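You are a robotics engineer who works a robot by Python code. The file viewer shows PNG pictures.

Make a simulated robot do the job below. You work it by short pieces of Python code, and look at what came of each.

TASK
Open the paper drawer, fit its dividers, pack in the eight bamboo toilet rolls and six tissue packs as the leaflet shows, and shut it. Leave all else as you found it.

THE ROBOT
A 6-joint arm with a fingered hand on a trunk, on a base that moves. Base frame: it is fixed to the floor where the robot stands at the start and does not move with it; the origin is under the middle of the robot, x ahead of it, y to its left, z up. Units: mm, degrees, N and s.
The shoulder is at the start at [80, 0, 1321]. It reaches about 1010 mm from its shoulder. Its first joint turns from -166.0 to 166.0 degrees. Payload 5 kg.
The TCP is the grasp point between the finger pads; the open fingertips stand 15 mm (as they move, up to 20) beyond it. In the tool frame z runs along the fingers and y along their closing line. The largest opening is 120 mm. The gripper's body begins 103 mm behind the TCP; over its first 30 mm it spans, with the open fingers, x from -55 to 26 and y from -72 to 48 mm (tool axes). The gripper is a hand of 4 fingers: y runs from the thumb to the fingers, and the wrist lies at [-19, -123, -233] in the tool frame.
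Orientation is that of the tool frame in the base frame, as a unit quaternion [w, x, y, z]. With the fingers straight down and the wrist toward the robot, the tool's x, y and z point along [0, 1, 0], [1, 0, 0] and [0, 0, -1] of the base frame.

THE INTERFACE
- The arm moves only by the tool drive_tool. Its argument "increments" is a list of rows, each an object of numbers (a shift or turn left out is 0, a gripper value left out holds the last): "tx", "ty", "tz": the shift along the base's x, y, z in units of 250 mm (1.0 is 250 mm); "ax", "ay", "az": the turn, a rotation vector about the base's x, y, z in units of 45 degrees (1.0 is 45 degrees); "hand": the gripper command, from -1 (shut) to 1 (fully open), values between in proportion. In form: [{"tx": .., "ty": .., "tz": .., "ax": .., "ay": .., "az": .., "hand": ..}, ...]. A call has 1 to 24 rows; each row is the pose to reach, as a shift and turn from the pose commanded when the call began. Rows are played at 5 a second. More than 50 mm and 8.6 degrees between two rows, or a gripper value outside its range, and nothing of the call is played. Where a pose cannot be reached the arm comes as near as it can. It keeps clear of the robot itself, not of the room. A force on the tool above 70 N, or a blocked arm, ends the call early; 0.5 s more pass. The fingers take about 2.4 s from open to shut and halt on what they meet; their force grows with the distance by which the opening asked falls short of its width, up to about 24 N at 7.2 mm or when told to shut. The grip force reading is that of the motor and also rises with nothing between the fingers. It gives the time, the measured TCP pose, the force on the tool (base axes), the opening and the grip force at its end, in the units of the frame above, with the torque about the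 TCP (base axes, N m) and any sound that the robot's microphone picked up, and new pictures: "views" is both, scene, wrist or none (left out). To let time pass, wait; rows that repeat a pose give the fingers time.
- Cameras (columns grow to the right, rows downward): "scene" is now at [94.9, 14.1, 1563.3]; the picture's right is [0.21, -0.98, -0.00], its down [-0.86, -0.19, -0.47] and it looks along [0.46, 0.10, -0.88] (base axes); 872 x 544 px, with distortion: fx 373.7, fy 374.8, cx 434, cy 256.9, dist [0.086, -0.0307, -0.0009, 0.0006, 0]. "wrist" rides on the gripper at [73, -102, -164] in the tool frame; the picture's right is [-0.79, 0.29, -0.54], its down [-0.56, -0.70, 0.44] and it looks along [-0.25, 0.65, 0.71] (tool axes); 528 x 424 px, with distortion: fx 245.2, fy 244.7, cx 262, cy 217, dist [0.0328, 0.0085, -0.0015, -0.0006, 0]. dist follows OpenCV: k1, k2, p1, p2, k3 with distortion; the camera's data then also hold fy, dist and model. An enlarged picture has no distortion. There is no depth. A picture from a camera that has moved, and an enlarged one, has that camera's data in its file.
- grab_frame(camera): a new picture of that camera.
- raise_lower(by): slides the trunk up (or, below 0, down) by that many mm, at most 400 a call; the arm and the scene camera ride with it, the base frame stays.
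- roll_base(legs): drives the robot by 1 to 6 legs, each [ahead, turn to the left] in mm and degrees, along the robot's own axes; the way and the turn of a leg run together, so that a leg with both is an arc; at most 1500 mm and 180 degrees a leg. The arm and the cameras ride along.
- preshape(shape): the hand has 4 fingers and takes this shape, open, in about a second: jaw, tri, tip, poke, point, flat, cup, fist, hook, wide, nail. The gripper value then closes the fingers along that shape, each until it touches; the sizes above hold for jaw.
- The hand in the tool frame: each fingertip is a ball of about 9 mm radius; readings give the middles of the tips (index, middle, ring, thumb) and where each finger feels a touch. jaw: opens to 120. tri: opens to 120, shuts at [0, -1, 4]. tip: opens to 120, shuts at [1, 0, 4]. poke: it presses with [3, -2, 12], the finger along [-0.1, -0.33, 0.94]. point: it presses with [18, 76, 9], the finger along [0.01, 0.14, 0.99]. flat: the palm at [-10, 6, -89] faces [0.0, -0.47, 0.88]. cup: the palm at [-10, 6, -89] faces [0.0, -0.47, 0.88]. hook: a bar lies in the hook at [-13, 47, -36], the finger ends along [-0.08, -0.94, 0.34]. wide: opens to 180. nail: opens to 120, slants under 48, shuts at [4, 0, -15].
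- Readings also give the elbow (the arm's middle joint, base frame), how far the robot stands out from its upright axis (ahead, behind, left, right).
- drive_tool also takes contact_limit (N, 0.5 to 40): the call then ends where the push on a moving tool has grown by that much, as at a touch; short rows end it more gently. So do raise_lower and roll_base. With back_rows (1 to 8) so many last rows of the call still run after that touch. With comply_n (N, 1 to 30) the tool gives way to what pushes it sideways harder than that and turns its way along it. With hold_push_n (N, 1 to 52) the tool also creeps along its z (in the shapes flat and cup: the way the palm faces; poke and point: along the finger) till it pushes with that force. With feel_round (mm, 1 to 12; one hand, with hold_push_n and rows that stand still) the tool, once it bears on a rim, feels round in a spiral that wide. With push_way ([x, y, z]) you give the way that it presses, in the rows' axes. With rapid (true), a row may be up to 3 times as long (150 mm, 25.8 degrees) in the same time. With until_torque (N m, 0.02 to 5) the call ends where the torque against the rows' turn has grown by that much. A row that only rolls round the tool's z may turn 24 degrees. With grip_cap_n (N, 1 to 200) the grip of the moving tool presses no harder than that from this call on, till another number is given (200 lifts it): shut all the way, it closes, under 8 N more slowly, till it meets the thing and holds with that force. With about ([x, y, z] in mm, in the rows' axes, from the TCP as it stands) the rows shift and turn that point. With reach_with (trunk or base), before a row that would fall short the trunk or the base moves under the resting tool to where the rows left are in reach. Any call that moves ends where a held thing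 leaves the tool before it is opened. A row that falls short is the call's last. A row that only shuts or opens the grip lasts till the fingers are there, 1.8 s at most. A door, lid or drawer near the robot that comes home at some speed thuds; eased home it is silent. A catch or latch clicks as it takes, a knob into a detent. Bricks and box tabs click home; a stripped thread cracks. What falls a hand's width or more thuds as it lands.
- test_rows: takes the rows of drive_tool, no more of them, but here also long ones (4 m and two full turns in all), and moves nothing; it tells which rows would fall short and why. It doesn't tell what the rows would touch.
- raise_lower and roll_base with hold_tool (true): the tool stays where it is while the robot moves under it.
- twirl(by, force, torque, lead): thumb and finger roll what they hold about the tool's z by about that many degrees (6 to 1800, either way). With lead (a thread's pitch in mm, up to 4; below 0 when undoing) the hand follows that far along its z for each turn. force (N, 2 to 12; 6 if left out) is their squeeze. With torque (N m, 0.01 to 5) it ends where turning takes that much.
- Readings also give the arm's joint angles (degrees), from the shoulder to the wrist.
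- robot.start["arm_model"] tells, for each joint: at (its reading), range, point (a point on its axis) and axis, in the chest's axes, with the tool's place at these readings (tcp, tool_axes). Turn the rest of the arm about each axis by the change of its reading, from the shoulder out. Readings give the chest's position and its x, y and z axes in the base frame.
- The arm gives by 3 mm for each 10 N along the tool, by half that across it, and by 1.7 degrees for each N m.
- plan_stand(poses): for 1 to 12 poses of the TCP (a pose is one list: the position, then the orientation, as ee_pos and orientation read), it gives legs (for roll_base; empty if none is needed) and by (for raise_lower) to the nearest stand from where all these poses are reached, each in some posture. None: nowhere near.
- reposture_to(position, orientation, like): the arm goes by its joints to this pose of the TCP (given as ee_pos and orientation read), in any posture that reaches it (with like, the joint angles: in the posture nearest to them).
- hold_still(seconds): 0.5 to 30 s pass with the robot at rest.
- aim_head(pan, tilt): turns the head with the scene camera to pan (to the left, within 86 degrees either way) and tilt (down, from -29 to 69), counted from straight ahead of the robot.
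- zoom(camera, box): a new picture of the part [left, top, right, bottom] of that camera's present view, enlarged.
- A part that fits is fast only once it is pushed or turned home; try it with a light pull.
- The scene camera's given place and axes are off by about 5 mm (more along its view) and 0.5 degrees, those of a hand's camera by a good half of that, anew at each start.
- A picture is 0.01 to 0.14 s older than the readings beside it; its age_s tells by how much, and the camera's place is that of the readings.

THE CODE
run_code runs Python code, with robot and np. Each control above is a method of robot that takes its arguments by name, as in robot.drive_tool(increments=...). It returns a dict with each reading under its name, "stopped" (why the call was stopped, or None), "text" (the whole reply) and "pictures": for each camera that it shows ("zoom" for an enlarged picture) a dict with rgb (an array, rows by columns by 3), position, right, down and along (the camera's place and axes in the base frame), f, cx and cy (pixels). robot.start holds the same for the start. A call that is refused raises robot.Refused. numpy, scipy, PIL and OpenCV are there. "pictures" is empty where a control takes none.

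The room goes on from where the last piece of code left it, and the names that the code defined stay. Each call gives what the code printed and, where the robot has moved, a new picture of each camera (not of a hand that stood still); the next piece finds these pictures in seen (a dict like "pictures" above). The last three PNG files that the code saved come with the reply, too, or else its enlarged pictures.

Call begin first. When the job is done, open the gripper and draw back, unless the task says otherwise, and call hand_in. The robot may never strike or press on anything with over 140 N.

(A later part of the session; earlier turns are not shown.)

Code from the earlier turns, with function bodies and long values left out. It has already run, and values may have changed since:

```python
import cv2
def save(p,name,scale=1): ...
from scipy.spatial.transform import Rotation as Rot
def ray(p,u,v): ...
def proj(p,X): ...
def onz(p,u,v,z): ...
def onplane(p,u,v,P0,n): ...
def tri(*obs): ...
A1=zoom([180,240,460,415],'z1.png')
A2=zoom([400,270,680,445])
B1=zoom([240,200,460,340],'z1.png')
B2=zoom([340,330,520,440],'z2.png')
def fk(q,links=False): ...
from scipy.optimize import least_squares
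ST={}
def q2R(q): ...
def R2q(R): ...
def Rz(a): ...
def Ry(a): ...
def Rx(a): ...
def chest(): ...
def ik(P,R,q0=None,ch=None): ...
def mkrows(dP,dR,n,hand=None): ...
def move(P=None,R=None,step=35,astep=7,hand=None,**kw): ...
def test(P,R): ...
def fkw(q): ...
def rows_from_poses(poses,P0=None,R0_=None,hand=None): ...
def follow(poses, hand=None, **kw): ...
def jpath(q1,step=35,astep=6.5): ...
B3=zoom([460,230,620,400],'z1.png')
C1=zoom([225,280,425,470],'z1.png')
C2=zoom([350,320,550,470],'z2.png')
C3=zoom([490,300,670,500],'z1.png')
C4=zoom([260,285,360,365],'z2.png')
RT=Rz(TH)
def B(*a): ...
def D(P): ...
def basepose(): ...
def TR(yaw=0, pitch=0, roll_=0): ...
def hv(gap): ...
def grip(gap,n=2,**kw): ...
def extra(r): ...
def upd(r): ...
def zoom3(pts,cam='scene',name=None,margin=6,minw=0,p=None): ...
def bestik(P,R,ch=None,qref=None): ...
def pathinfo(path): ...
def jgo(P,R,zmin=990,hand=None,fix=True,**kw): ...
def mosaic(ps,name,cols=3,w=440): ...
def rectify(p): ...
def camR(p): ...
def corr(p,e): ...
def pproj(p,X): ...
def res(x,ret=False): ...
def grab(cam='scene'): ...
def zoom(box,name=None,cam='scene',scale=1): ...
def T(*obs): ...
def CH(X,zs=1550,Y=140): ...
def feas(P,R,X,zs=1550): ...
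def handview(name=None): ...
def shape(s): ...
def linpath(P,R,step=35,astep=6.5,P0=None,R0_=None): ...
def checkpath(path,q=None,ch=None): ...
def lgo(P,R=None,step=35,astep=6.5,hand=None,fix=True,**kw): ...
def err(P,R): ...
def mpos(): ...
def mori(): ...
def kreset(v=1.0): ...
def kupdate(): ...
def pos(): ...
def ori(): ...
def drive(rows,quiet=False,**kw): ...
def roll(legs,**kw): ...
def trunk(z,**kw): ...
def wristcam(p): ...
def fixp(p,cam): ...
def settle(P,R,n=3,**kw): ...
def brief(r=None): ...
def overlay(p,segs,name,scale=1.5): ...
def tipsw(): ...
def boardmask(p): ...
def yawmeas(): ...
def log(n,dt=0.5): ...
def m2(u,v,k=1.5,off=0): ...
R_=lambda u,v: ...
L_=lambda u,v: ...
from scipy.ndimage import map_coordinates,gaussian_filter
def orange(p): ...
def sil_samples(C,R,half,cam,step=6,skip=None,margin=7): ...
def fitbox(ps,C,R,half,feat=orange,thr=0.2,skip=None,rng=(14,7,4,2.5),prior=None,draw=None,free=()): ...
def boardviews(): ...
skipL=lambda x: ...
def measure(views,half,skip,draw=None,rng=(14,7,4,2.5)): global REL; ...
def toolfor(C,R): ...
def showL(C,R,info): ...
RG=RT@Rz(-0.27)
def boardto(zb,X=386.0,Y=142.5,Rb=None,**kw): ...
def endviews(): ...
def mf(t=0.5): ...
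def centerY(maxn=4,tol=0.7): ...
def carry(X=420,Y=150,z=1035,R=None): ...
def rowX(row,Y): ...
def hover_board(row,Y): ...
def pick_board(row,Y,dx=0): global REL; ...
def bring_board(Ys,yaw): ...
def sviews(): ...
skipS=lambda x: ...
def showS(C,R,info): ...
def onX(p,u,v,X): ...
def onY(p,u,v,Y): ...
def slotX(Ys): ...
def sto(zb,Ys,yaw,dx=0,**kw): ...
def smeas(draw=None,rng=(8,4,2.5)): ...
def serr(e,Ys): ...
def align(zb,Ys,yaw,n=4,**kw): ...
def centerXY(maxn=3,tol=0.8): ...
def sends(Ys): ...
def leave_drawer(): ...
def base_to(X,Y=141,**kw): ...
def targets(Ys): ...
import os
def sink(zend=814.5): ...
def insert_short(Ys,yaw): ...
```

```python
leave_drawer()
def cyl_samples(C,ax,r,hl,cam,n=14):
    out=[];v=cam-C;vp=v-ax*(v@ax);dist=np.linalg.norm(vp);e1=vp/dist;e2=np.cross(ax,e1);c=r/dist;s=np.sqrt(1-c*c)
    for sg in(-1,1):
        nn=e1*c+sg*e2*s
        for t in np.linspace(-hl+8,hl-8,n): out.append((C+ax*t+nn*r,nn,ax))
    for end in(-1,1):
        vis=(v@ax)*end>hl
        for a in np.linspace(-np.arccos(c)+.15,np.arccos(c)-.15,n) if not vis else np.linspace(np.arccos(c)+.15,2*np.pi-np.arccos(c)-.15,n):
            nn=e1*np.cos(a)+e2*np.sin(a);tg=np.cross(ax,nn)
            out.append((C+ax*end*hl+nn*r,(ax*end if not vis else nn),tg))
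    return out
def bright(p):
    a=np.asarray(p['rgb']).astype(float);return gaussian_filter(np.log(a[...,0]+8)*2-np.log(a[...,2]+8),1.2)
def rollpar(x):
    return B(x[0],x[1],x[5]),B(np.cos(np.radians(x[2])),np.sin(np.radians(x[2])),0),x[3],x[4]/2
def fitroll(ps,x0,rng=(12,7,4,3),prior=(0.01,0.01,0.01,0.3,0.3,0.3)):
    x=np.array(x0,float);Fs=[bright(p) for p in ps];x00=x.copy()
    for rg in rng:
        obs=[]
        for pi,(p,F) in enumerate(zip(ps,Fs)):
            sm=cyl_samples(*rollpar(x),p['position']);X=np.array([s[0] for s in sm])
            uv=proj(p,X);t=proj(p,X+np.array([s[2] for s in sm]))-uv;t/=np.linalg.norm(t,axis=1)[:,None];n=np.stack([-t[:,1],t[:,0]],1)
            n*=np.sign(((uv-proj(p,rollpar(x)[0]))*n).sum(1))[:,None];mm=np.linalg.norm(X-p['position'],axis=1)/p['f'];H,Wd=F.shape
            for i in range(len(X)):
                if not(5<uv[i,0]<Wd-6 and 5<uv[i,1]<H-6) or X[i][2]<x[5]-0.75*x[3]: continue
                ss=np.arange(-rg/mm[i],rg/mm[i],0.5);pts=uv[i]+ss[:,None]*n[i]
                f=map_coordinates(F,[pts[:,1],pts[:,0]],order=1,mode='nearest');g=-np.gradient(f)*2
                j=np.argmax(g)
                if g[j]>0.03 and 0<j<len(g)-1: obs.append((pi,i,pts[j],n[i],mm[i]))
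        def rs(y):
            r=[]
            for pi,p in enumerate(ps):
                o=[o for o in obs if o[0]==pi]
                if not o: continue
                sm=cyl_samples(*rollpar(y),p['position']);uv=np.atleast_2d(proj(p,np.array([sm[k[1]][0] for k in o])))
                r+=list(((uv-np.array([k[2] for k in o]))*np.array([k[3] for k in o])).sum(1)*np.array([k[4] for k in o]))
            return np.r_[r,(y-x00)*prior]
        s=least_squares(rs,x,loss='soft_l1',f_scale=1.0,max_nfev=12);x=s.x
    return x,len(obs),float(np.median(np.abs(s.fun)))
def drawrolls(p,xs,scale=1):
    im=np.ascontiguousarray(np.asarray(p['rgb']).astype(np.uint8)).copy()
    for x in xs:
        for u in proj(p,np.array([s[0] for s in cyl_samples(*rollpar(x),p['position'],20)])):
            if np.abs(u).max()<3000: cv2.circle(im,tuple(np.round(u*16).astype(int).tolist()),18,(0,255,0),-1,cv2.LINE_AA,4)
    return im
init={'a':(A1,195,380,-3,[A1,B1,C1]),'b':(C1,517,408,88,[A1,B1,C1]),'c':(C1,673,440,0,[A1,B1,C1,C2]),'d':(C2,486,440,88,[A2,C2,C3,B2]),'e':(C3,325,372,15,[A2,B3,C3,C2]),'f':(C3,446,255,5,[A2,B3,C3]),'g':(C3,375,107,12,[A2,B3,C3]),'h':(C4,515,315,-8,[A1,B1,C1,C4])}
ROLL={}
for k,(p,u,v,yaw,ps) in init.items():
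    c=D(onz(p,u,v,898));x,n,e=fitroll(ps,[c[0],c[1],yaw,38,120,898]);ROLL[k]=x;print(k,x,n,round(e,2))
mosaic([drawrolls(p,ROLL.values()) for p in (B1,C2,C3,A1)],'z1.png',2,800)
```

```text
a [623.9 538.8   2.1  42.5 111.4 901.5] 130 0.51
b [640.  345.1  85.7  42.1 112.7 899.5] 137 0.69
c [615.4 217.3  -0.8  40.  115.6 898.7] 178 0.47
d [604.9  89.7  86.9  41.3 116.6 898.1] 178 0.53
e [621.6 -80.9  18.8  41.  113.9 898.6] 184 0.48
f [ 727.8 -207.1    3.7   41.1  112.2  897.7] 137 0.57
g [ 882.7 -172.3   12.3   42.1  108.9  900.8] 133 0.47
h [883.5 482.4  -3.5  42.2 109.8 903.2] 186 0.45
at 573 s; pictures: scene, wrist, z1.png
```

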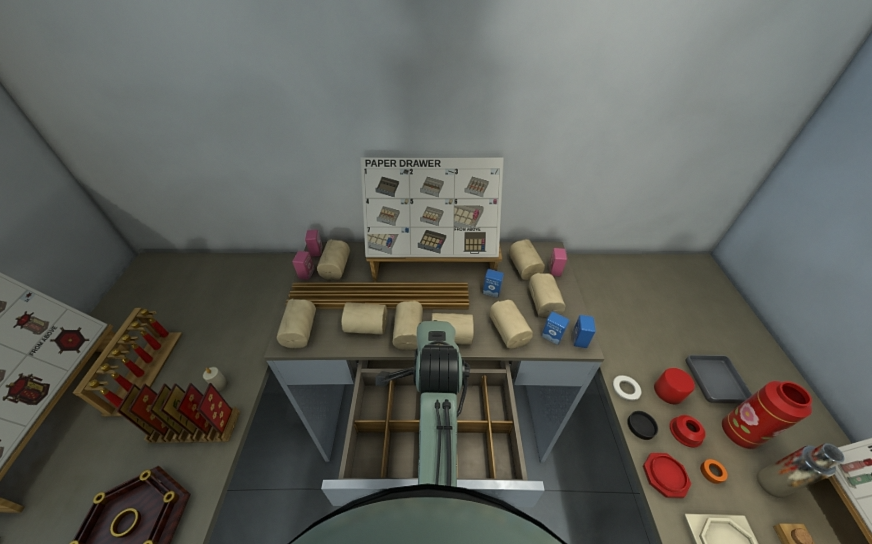

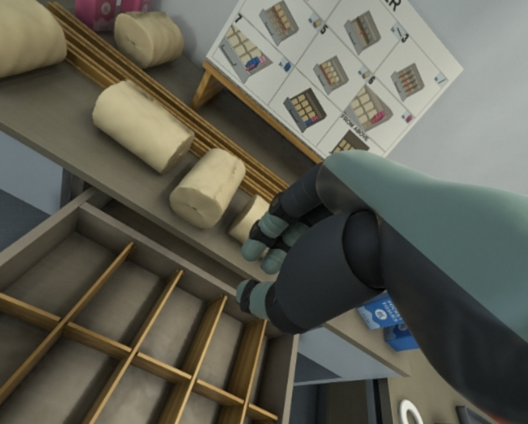

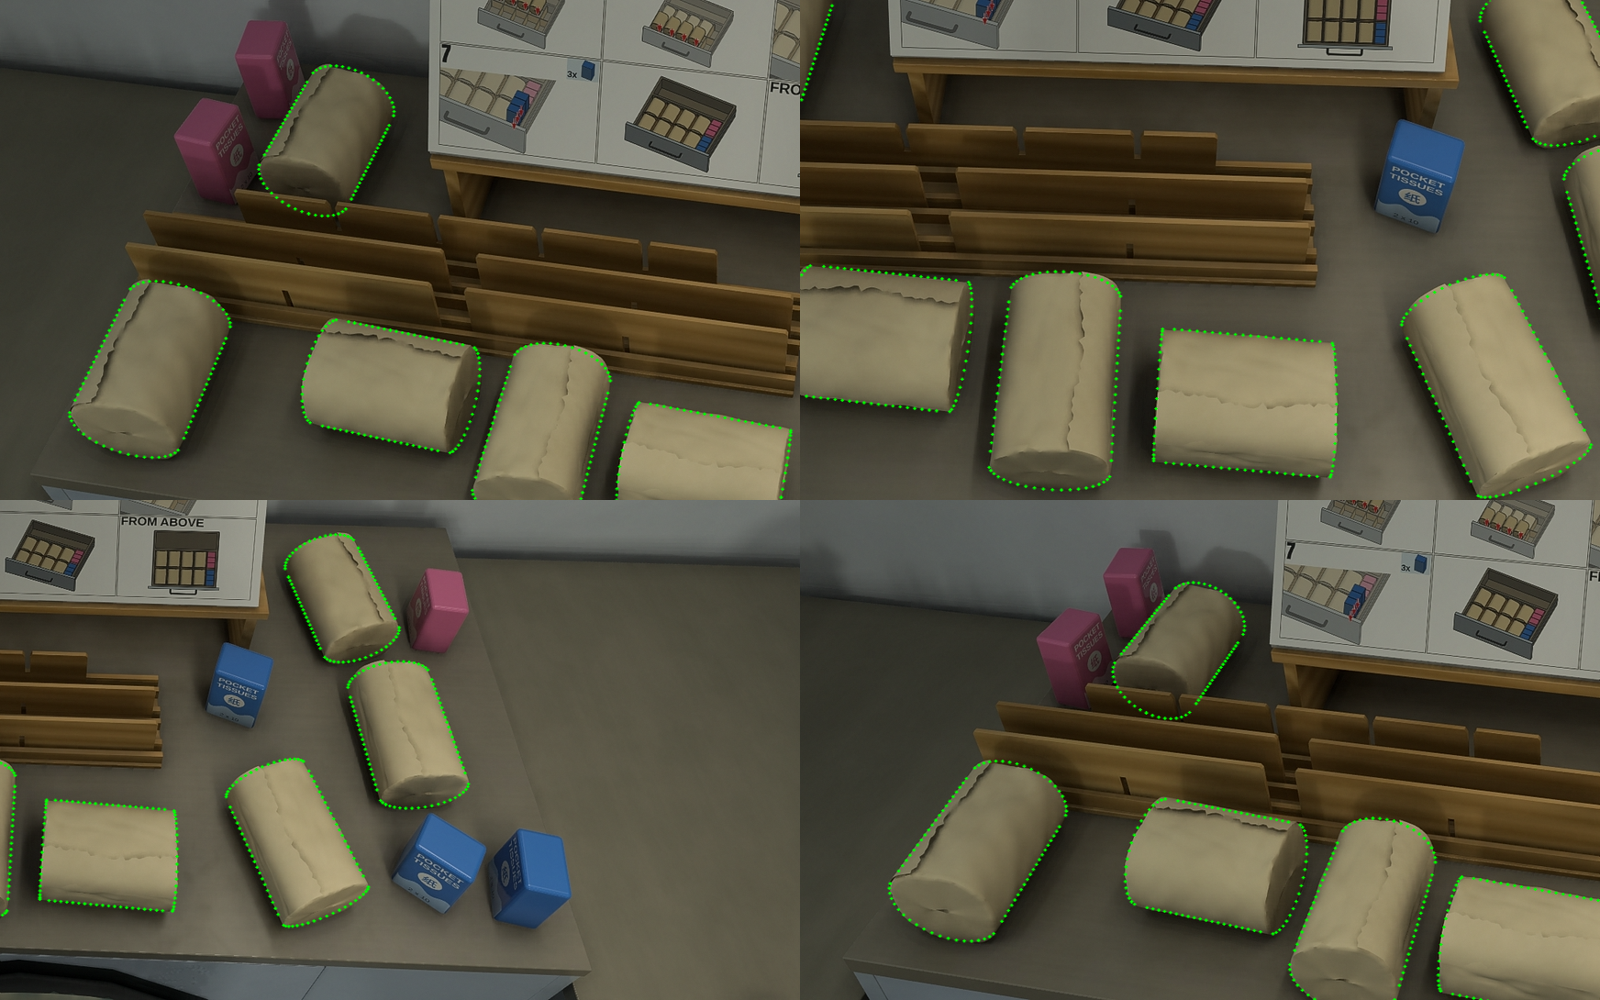

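```python
shape('jaw')
base_to(-50)
def rollgrasp(k,side,pitch=0,tilt=0,dz=7):
    x=ROLL[k];yaw=x[2]+side
    R=TR(yaw,pitch,tilt);C=B(x[0],x[1],899+dz)
    P=C-R@np.array([-7,0,4.])
    return P,R
def hover_roll(k,side,up=95,gap=102,**kw):
    P,R=rollgrasp(k,side,**kw)
    lgo(np.r_[P[:2],max(pos()[2],P[2]+up)],R,hand=hv(gap),fix=False)
    lgo(P+[0,0,up],R,fix=False);settle(P+[0,0,up],R,2);brief()
    H=grab('wrist')
    save(drawrolls(H,[ROLL[k]]),'z1.png',1.6)
    return P,R
P,R=hover_roll('b',-90)
```

```text
desk frame (array([-50.6, 141.1]), 0.0)
t 581.1 cmd [ 640.3  352.2 1005. ] meas [ 639.8  352.8 1004.8] F [-0.4  0.3  0. ] T [-0.02, 0.02, -0.03] gap 101.3 gf 0.1 q [-23, 22, 0, 84, -17, -72, 28]
at 581 s; pictures: scene, wrist, z1.png
```

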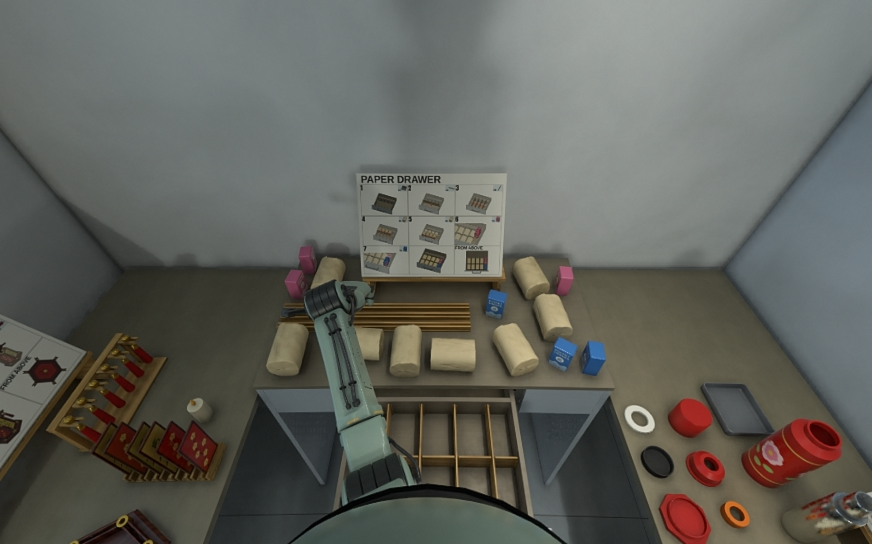

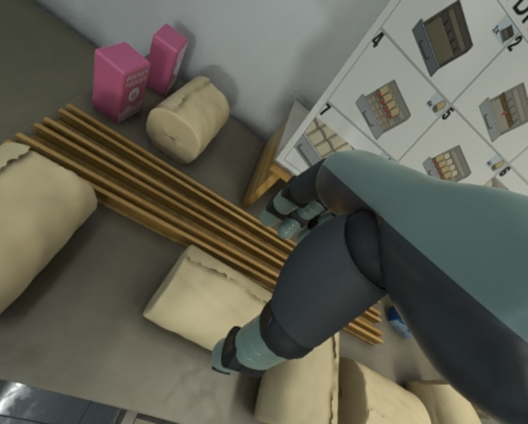

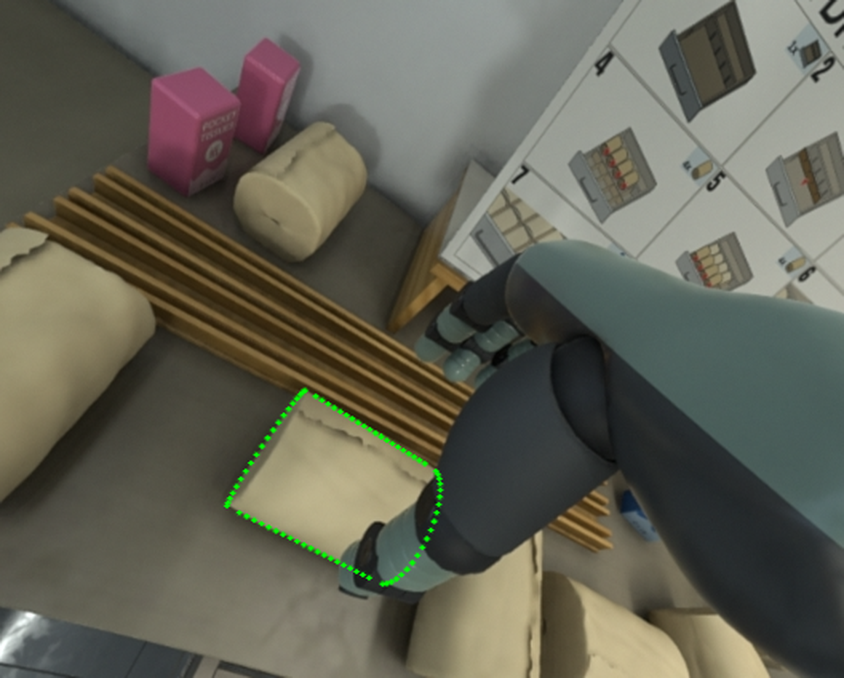

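```python
def pick_roll(k,P,R,cap=12):
    global RREL
    move(P+[0,0,45],R,step=12)
    r=move(P,R,step=5,contact_limit=3);brief()
    if r['stopped']: raise Exception('touch on descent')
    r=grip(0,2,grip_cap_n=cap);brief();print(ST['fingertips'],ST.get('touch'))
    x=ROLL[k];RREL=(ori().T@(B(x[0],x[1],899)-pos()),ori().T@RT@Rz(x[2]))
    r=move(pos()+[0,0,30],R,step=5);print(mf());brief()
pick_roll('b',P,R)
save(grab('wrist'),'z1.png',1.6)
```

```text
t 584.9 cmd [640.5 352.3 909.8] meas [640.7 353.  908.9] F [-0.1 -0.  -0.8] T [-0.0, 0.03, 0.0] gap 101.3 gf 0.1 q [-23, 22, 0, 68, -19, -57, 33]
t 586.6 cmd [640.5 352.3 909.8] meas [640.9 352.8 909. ] F [ 0.1 -1.2  0.4] T [0.0, -0.01, -0.03] gap 62.6 gf 0.1 q [-22, 22, 0, 68, -19, -57, 33]
[[6.8, 37.0, 4.8], [-13.9, 36.9, 5.2], [-36.7, 36.4, 0.3], [-0.1, -44.7, 2.1]] None
[-0.2 -0.1 -1. ]
t 589.5 cmd [640.5 352.5 940. ] meas [640.5 353.7 940.9] F [ 0.6  0.7 -1.4] T [0.03, -0.04, 0.0] gap 23.2 gf 11.6 q [-23, 21, 0, 74, -18, -62, 31]
at 590 s; pictures: scene, wrist, z1.png
```

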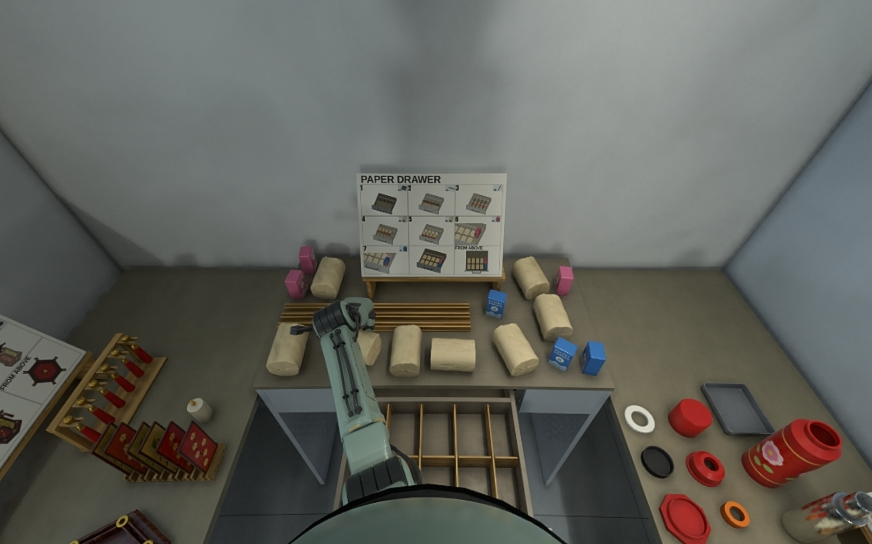

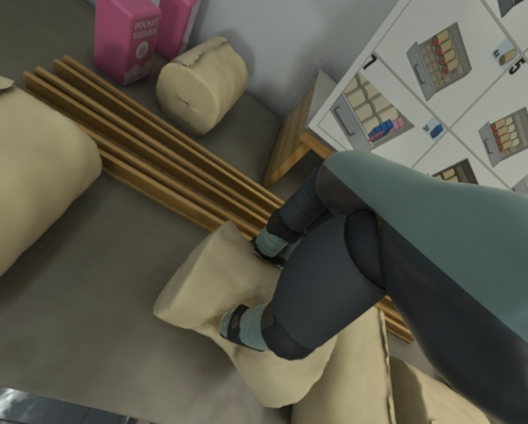

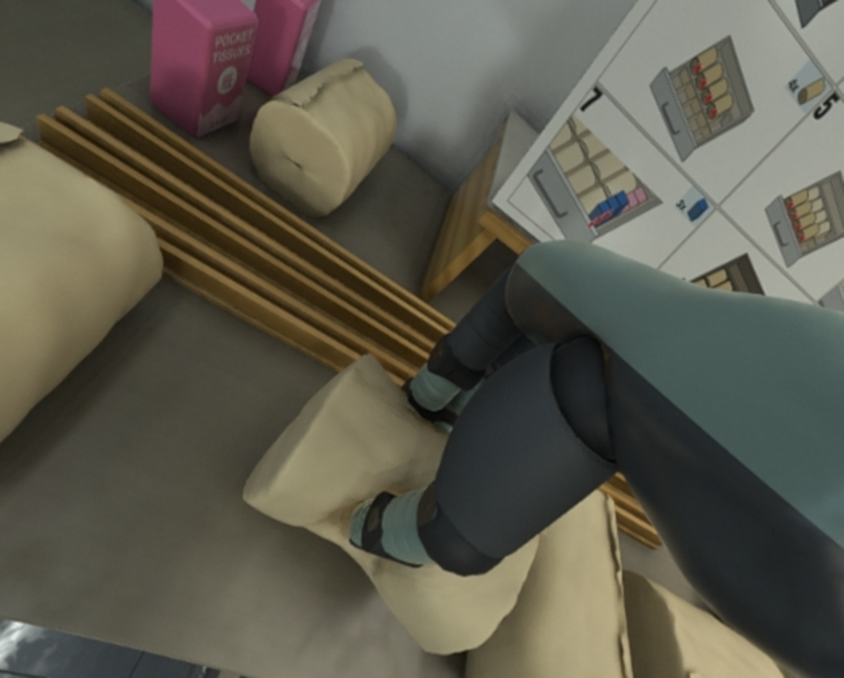

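```python
print(ST['fingertips'],ST.get('touch'))
for i in range(5):
    r=move(pos()+[0,0,-6],ori(),step=3,contact_limit=3);f=mf();print(D(pos()),f)
    if f[2]>-0.2 or r['stopped']: break
for g in (40,55,70,100):
    grip(g,2);upd(robot.hold_still(seconds=0.5));print(g,ST['finger_gap'],ST['grip_force'],ST.get('touch'),ST['mean force'])
move(pos()+[0,0,80],ori(),step=10);upd(robot.hold_still(seconds=1))
H=grab('wrist');save(drawrolls(H,[ROLL['b']]),'z1.png',1.6)
```

```text
[[7.8, 7.4, 4.4], [-14.8, 4.6, 5.1], [-36.6, 3.3, 1.0], [3.0, -46.3, 3.8]] None
[640.8 352.7 933.9] [ 0.1 -0.2 -1.4]
[640.9 352.8 927.8] [ 0.   0.3 -0.8]
[640.7 352.7 921.8] [ 0.3 -0.1 -1.8]
[640.7 352.8 915.8] [-0.1  0.  -1.4]
[640.8 352.7 910. ] [-0.1 -0.2 -0.9]
40 39.6 0.7 None [0.12, -0.11, 0.25]
55 54.7 0.1 None [-0.19, -0.32, 0.31]
70 68.2 0.0 None [-0.25, -0.03, 0.11]
100 100.4 0.0 None [-0.01, 0.55, 0.2]
at 611 s; pictures: scene, wrist, z1.png
```

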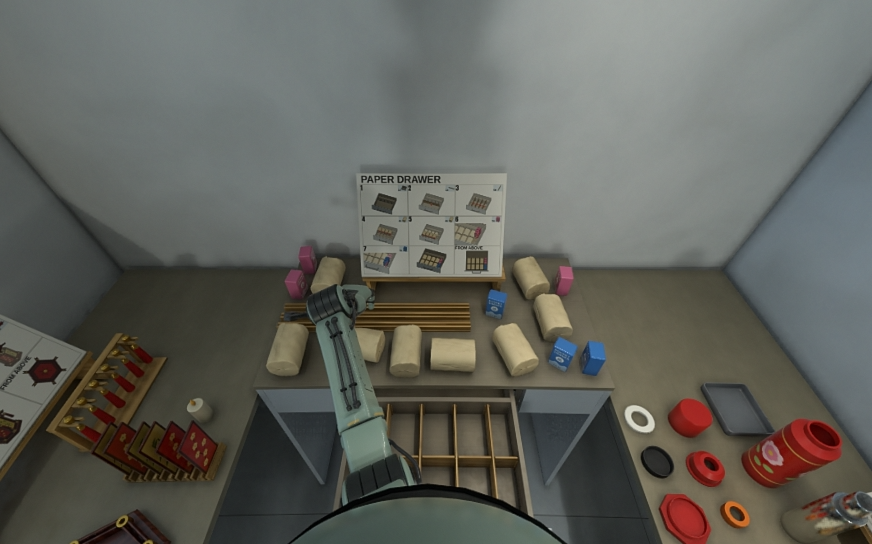

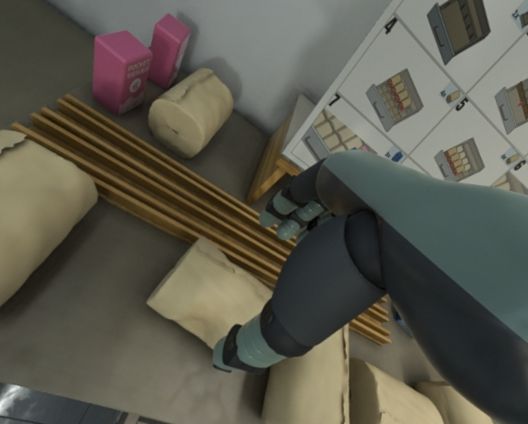

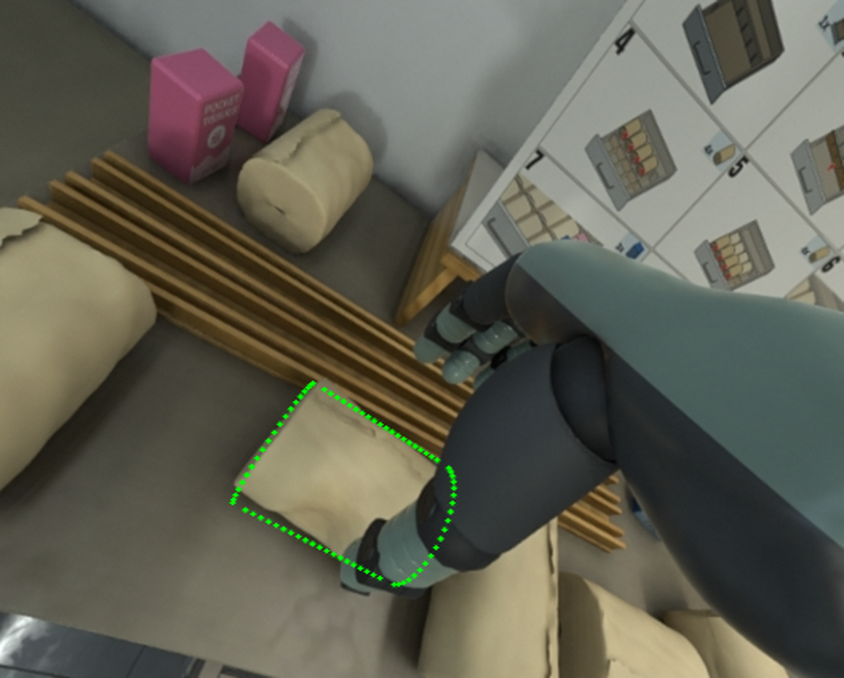

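```python
lgo(B(560,150,1030),TR(0,5),fix=False)
upd(robot.hold_still(seconds=3))
def rollviews(k):
    x=ROLL[k];pts=B([[x[0]+a,x[1]+b,z] for a in(-75,75) for b in(-75,75) for z in(860,940)])
    return zoom3(pts,minw=100)
p=rollviews('b');x,n,e=fitroll([p],ROLL['b'],prior=(0.01,0.01,0.01,1,1,3));print(x,n,e)
mosaic([p,drawrolls(p,[x])],'z1.png',2,800)
```

```text
[641.1 345.8  77.7  42.1 112.7 899.5] 45 0.509738729115709
at 616 s; pictures: scene, wrist, z1.png
```

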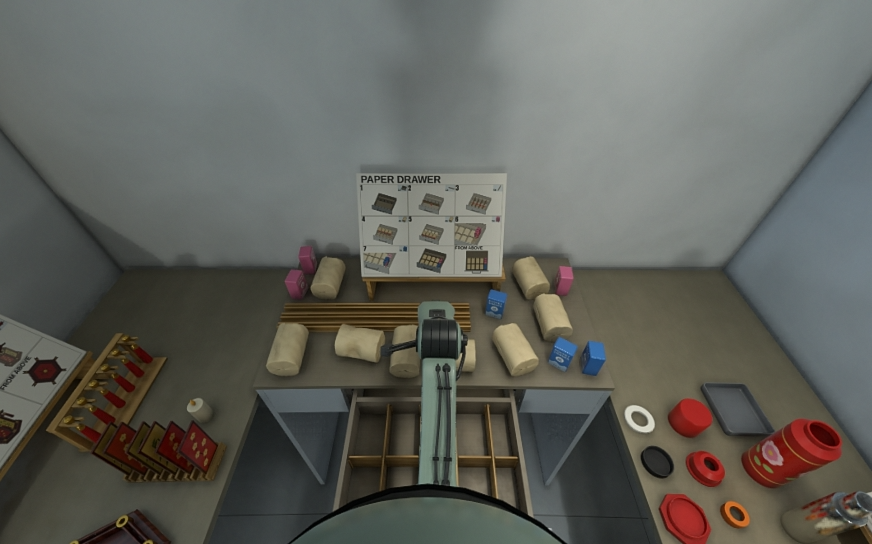

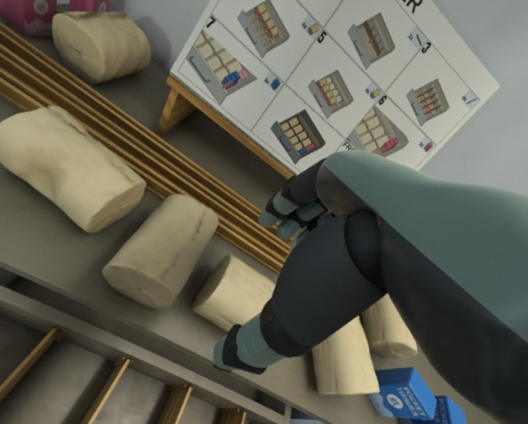

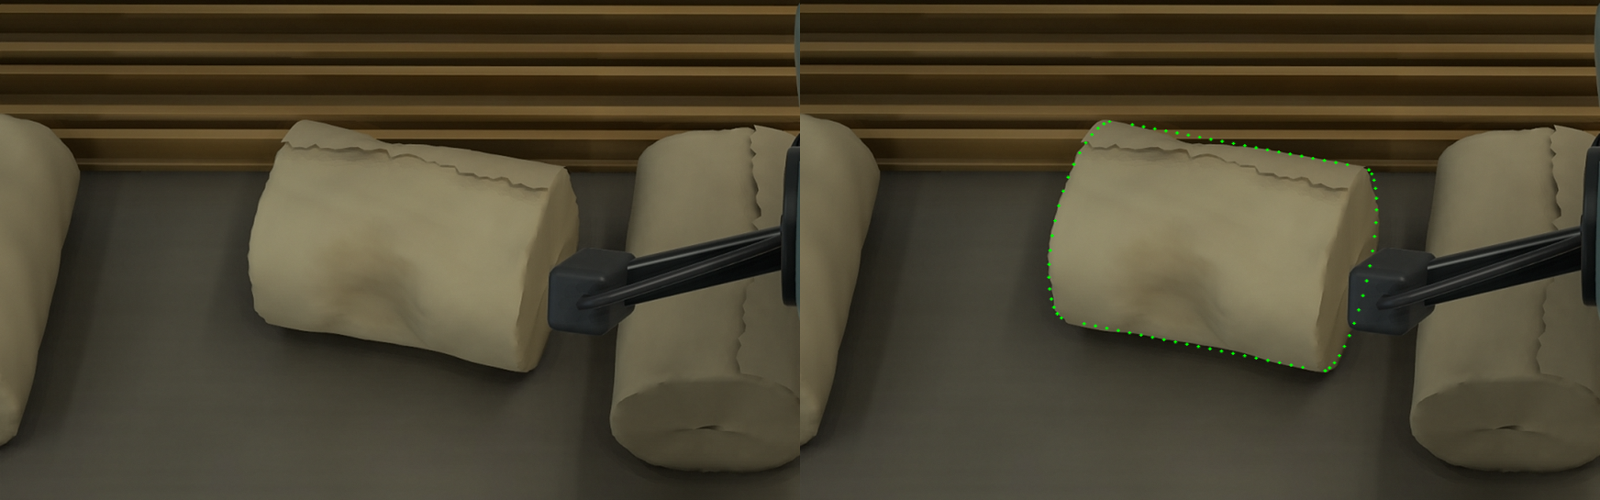

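```python
ROLL['b']=x
upd(robot.hold_still(seconds=25))
p2=rollviews('b');mosaic([p,p2],'z1.png',2,800)
```

```text
at 641 s; pictures: scene, wrist, z1.png
```

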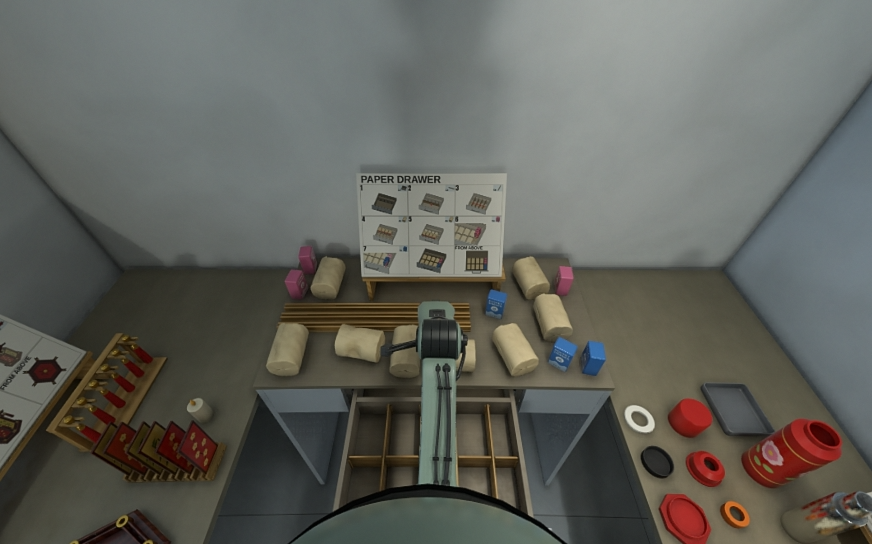

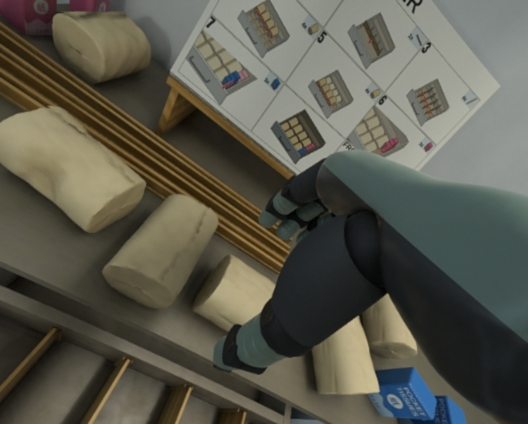

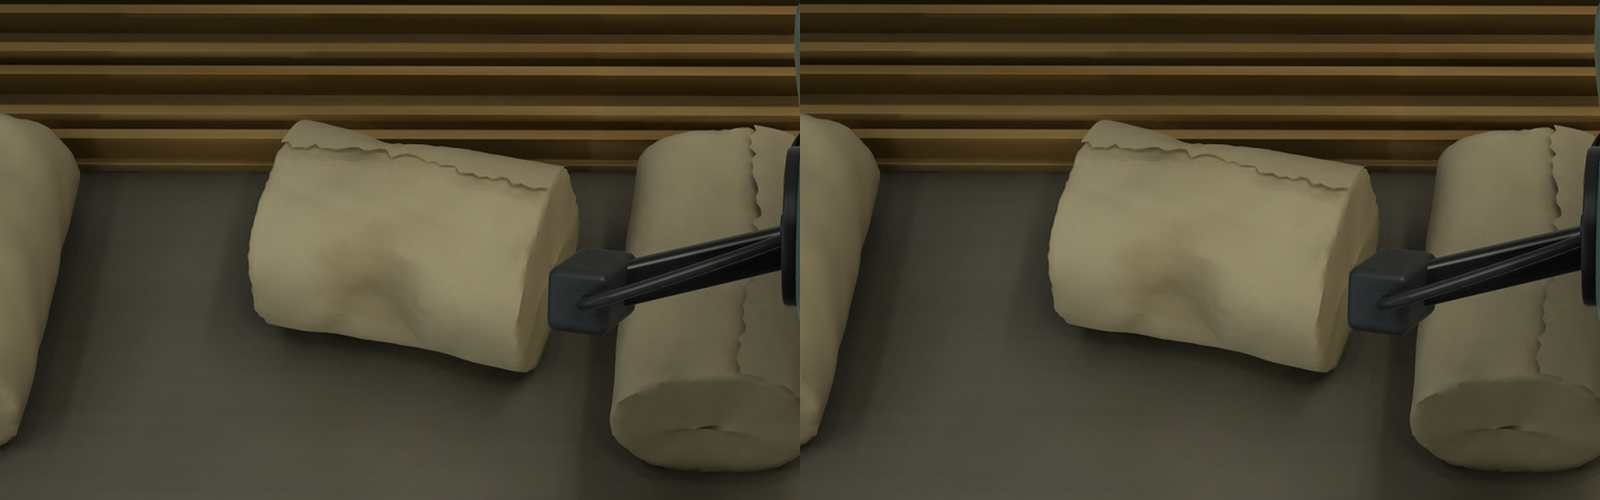

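```python
shape('tri')
def rollgrasp(k,side,pitch=0,tilt=0,dz=6):
    x=ROLL[k];yaw=x[2]+side
    R=TR(yaw,pitch,tilt);C=B(x[0],x[1],899+dz)
    P=C-R@np.array([0,0,4.])
    return P,R
def pick_roll(k,P,R,gap=62):
    global RREL
    move(P+[0,0,45],R,step=12)
    r=move(P,R,step=5,contact_limit=3)
    if r['stopped']: brief();raise Exception('touch on descent')
    f0=mf(0.8)
    r=grip(gap,3,grip_cap_n=6);upd(robot.hold_still(seconds=0.6));brief();print(ST['fingertips'],ST.get('touch'))
    x=ROLL[k];RREL=(ori().T@(B(x[0],x[1],899)-pos()),ori().T@RT@Rz(x[2]))
    r=move(pos()+[0,0,20],R,step=4);f=mf(1.5);print('before',f0,'lifted',f,ST['finger_gap'],ST['grip_force'])
    return f
P,R=hover_roll('b',-90)
pick_roll('b',P,R,58)
def heldroll():
    C=pos()+ori()@RREL[0];Rr=ori()@RREL[1];ax=RT.T@Rr[:,0];c=D(C)
    return np.array([c[0],c[1],np.degrees(np.arctan2(ax[1],ax[0])),41,114,c[2]])
save(drawrolls(grab('wrist'),[heldroll()]),'z1.png',1.6)
```

```text
t 647.6 cmd [ 641.2  345.9 1004. ] meas [ 641.8  346.6 1004.1] F [ 0.5 -0.  -0.4] T [-0.01, 0.04, 0.0] gap 101.5 gf 0.0 q [-24, 23, 0, 82, -22, -74, 36]
t 655.0 cmd [641.6 345.8 908.9] meas [643.6 346.6 908.7] F [0.  0.  0.1] T [0.02, 0.01, 0.03] gap 55.8 gf 1.0 q [-24, 23, 0, 66, -24, -60, 43]
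[[11.7, 35.6, 4.4], [-11.1, 36.9, 5.1], [-33.1, -8.1, -67.6], [0.3, -39.4, 3.8]] None
before [ 0.1 -0.1 -0.4] lifted [-0.3 -0.2 -1.1] 56.1 0.5
at 658 s; pictures: scene, wrist, z1.png
```

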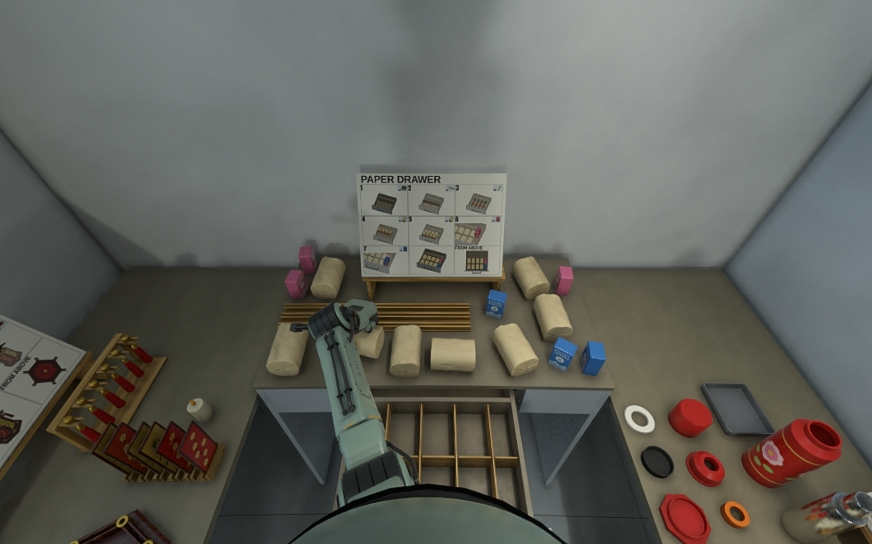

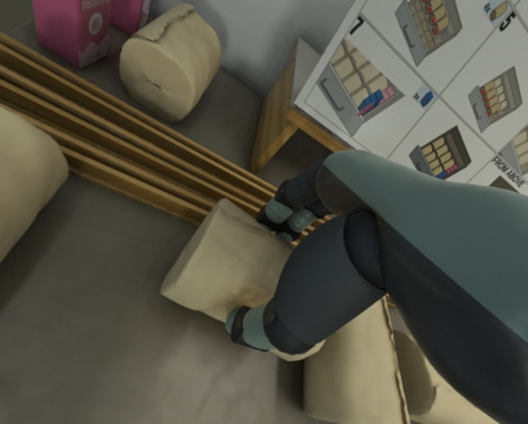

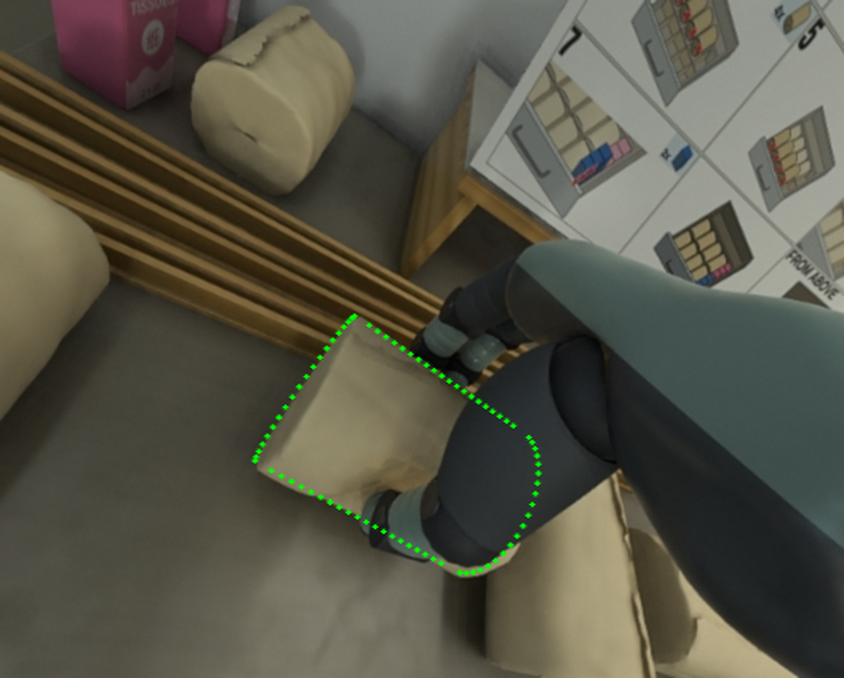

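```python
a=zoom([130,180,350,380],cam='wrist')
P0=pos()
for i in range(3):
    follow([(P0+[0,0,25],R),(P0+[0,0,25],R),(P0,R),(P0,R)])
upd(robot.hold_still(seconds=4))
b=zoom([130,180,350,380],cam='wrist');mosaic([a,b],'z1.png',2,600);print(ST['mean force'],ST['finger_gap'])
```

```text
[0.06, -0.12, -1.32] 55.9
at 666 s; pictures: scene, wrist, z1.png
```

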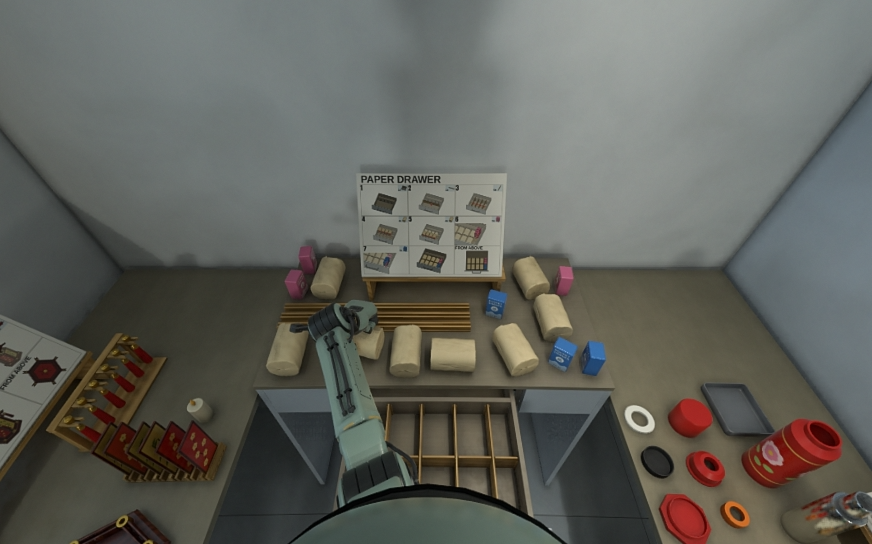

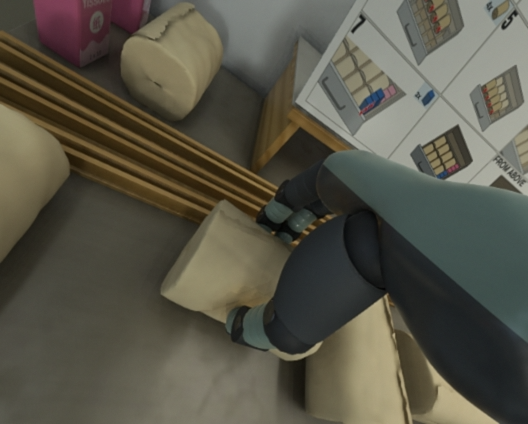

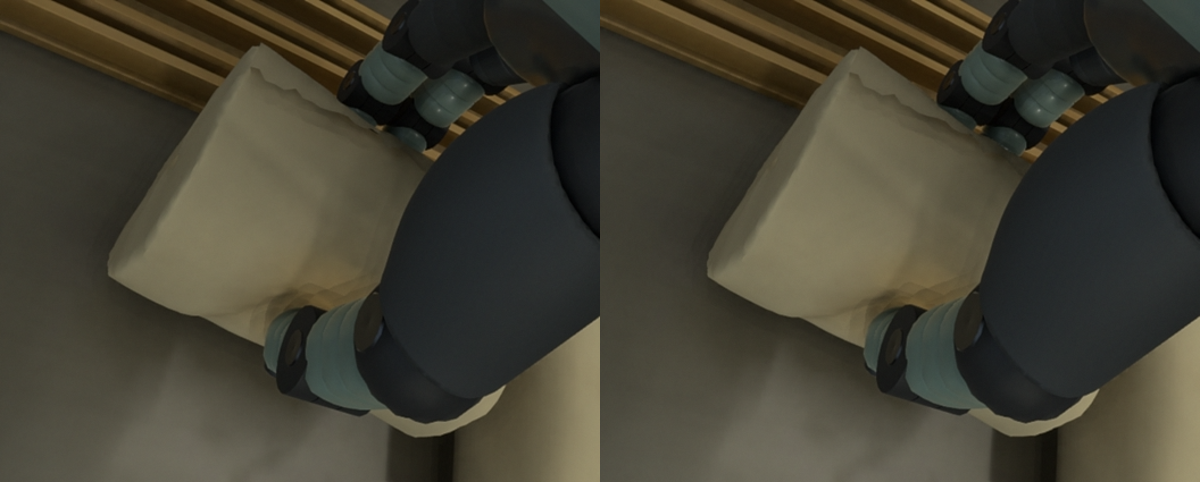

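```python
CY=[309.9,220.2,130.2,40.2]
def cellX(row,Y): return (452.7 if row=='back' else 318.9)+(Y-265)*0.0047
def celly(row,i): return CY[i]+(-0.3 if row=='back' else 0.3)
def rolltool(X,Y,z,yaw):
    # tool pose that puts the held roll's centre there, axis along X
    best=None
    for a in (0,180):
        Rt=RG@Rz(a)@RREL[1].T;d=Rot.from_matrix(Rt@TR(yaw).T).magnitude()
        if best is None or d<best[0]: best=(d,Rt)
    Rt=best[1];return B(X,Y,z)-Rt@RREL[0],Rt
def curyaw():
    v=RT.T@ori()[:,1];return np.degrees(np.arctan2(v[1],v[0]))
def cellviews(row,i,name='z1.png',held=True):
    Y=celly(row,i);X=cellX(row,Y)
    pts=B([[X+a,Y+b,z] for a in(-80,80) for b in(-60,60) for z in(770,880 if held else 810)])
    ps=[zoom3(pts,minw=110),zoom([90,150,400,424],cam='wrist')];ims=[]
    for p in ps:
        im=drawrolls(p,[heldroll()] if held else [])
        ims.append(im)
    mosaic(ims,name,2,760);return ps
def over_cell(row,i,yaw,z=860):
    Y=celly(row,i);X=cellX(row,Y);P,Rt=rolltool(X,Y,z,yaw)
    y0=curyaw()
    lgo(B(450,(D(pos())[1]+Y)/2,990),TR(y0*0.3+yaw*0.35),step=25,astep=5,fix=False)
    lgo(np.r_[P[:2],915],Rt,step=25,astep=5,fix=False)
    lgo(P,Rt,step=15,fix=False);settle(P,Rt,2);brief()
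move(pos()+[0,0,80],ori(),step=15)
over_cell('back',0,90)
ps=cellviews('back',0)
x,n,e=fitroll(ps,heldroll(),rng=(8,5,3),prior=(0.01,0.01,0.01,1,1,1));print(heldroll(),x,n,e)
```

```text
t 676.6 cmd [452.7 310.1 869.9] meas [452.2 309.8 870.7] F [-0.8  0.1 -1.7] T [0.01, 0.01, -0.01] gap 55.4 gf 0.8 q [-6, 9, 0, 79, 37, -84, -86]
[452.9 309.6 179.7  41.  114.  860. ] [456.8 308.8 183.1  42.3 113.9 858.7] 48 1.081405776147263
at 677 s; pictures: scene, wrist, z1.png
```

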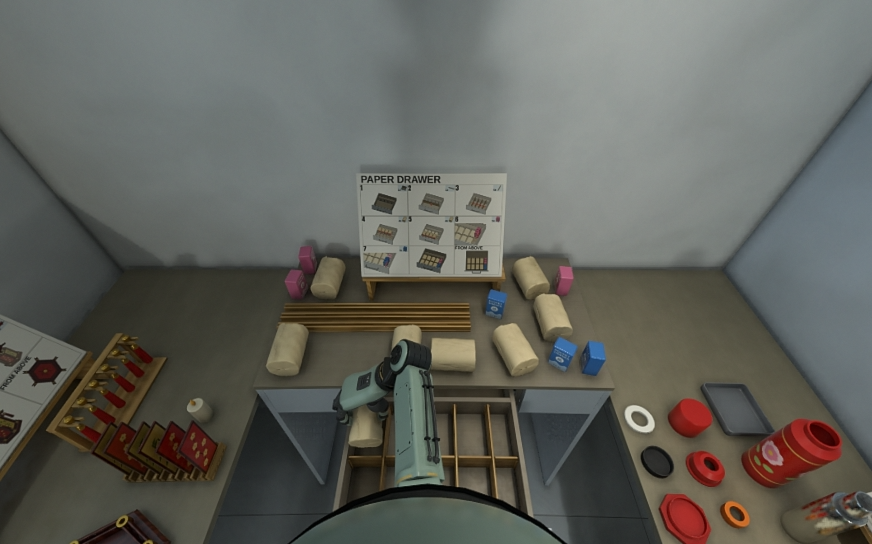

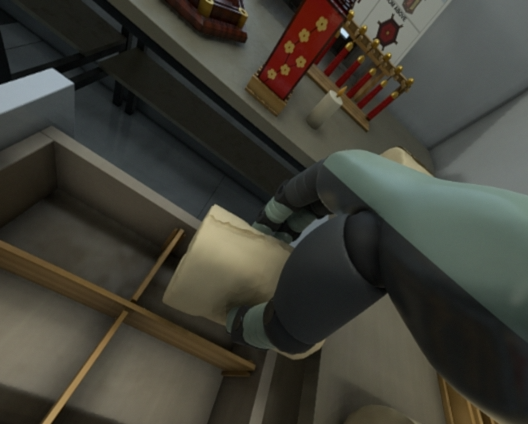

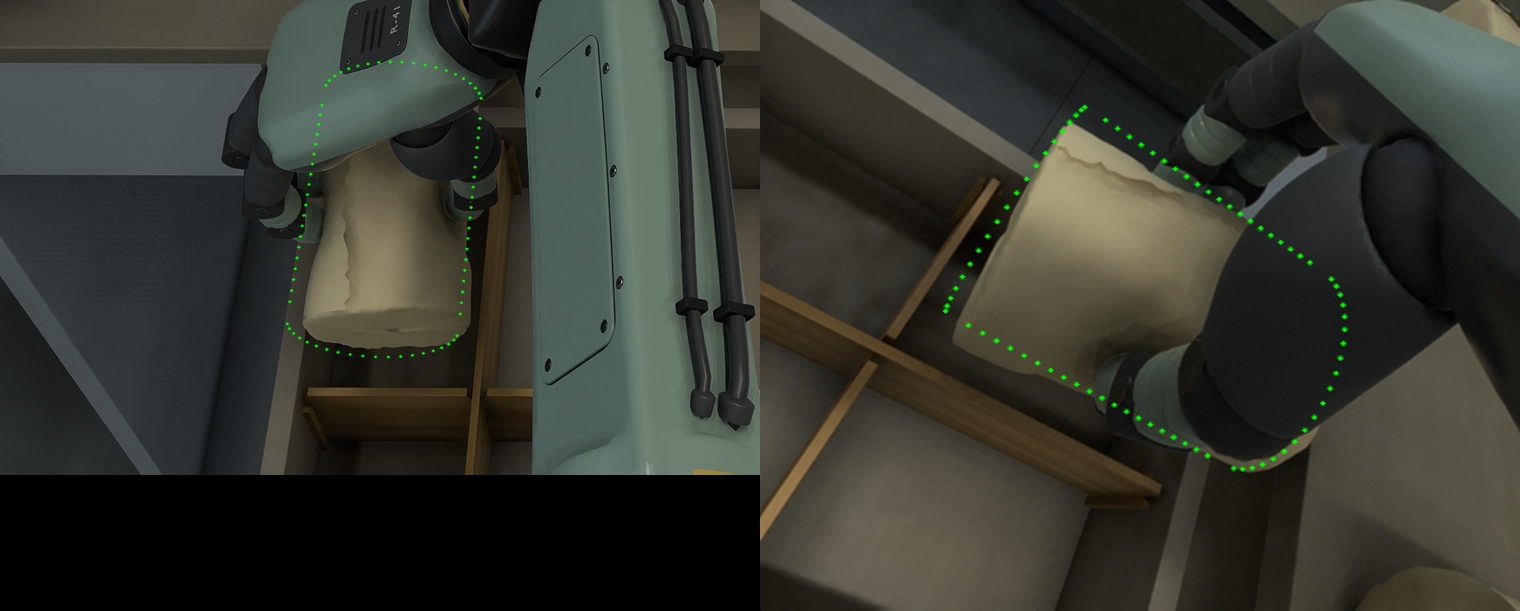

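```python
def setheld(x):
    global RREL
    RREL=(ori().T@(B(x[0],x[1],x[5])-pos()),ori().T@RT@Rz(x[2]))
setheld(x)
Y=celly('back',0);X=cellX('back',Y)
P,Rt=rolltool(X-1,Y+1,845,90);lgo(P,Rt,step=6,astep=2,fix=False)
P[2]=823;r=move(P,Rt,step=3,contact_limit=3);print(mf());brief()
ps=cellviews('back',0)
```

```text
[ 0.1 -0.2 -1.2]
t 681.2 cmd [448. 312. 823.] meas [448.7 311.7 823.3] F [ 0.6  0.4 -1.8] T [-0.03, 0.05, -0.03] gap 55.4 gf 0.5 q [-6, 9, 0, 71, 38, -76, -88]
at 681 s; pictures: scene, wrist, z1.png
```

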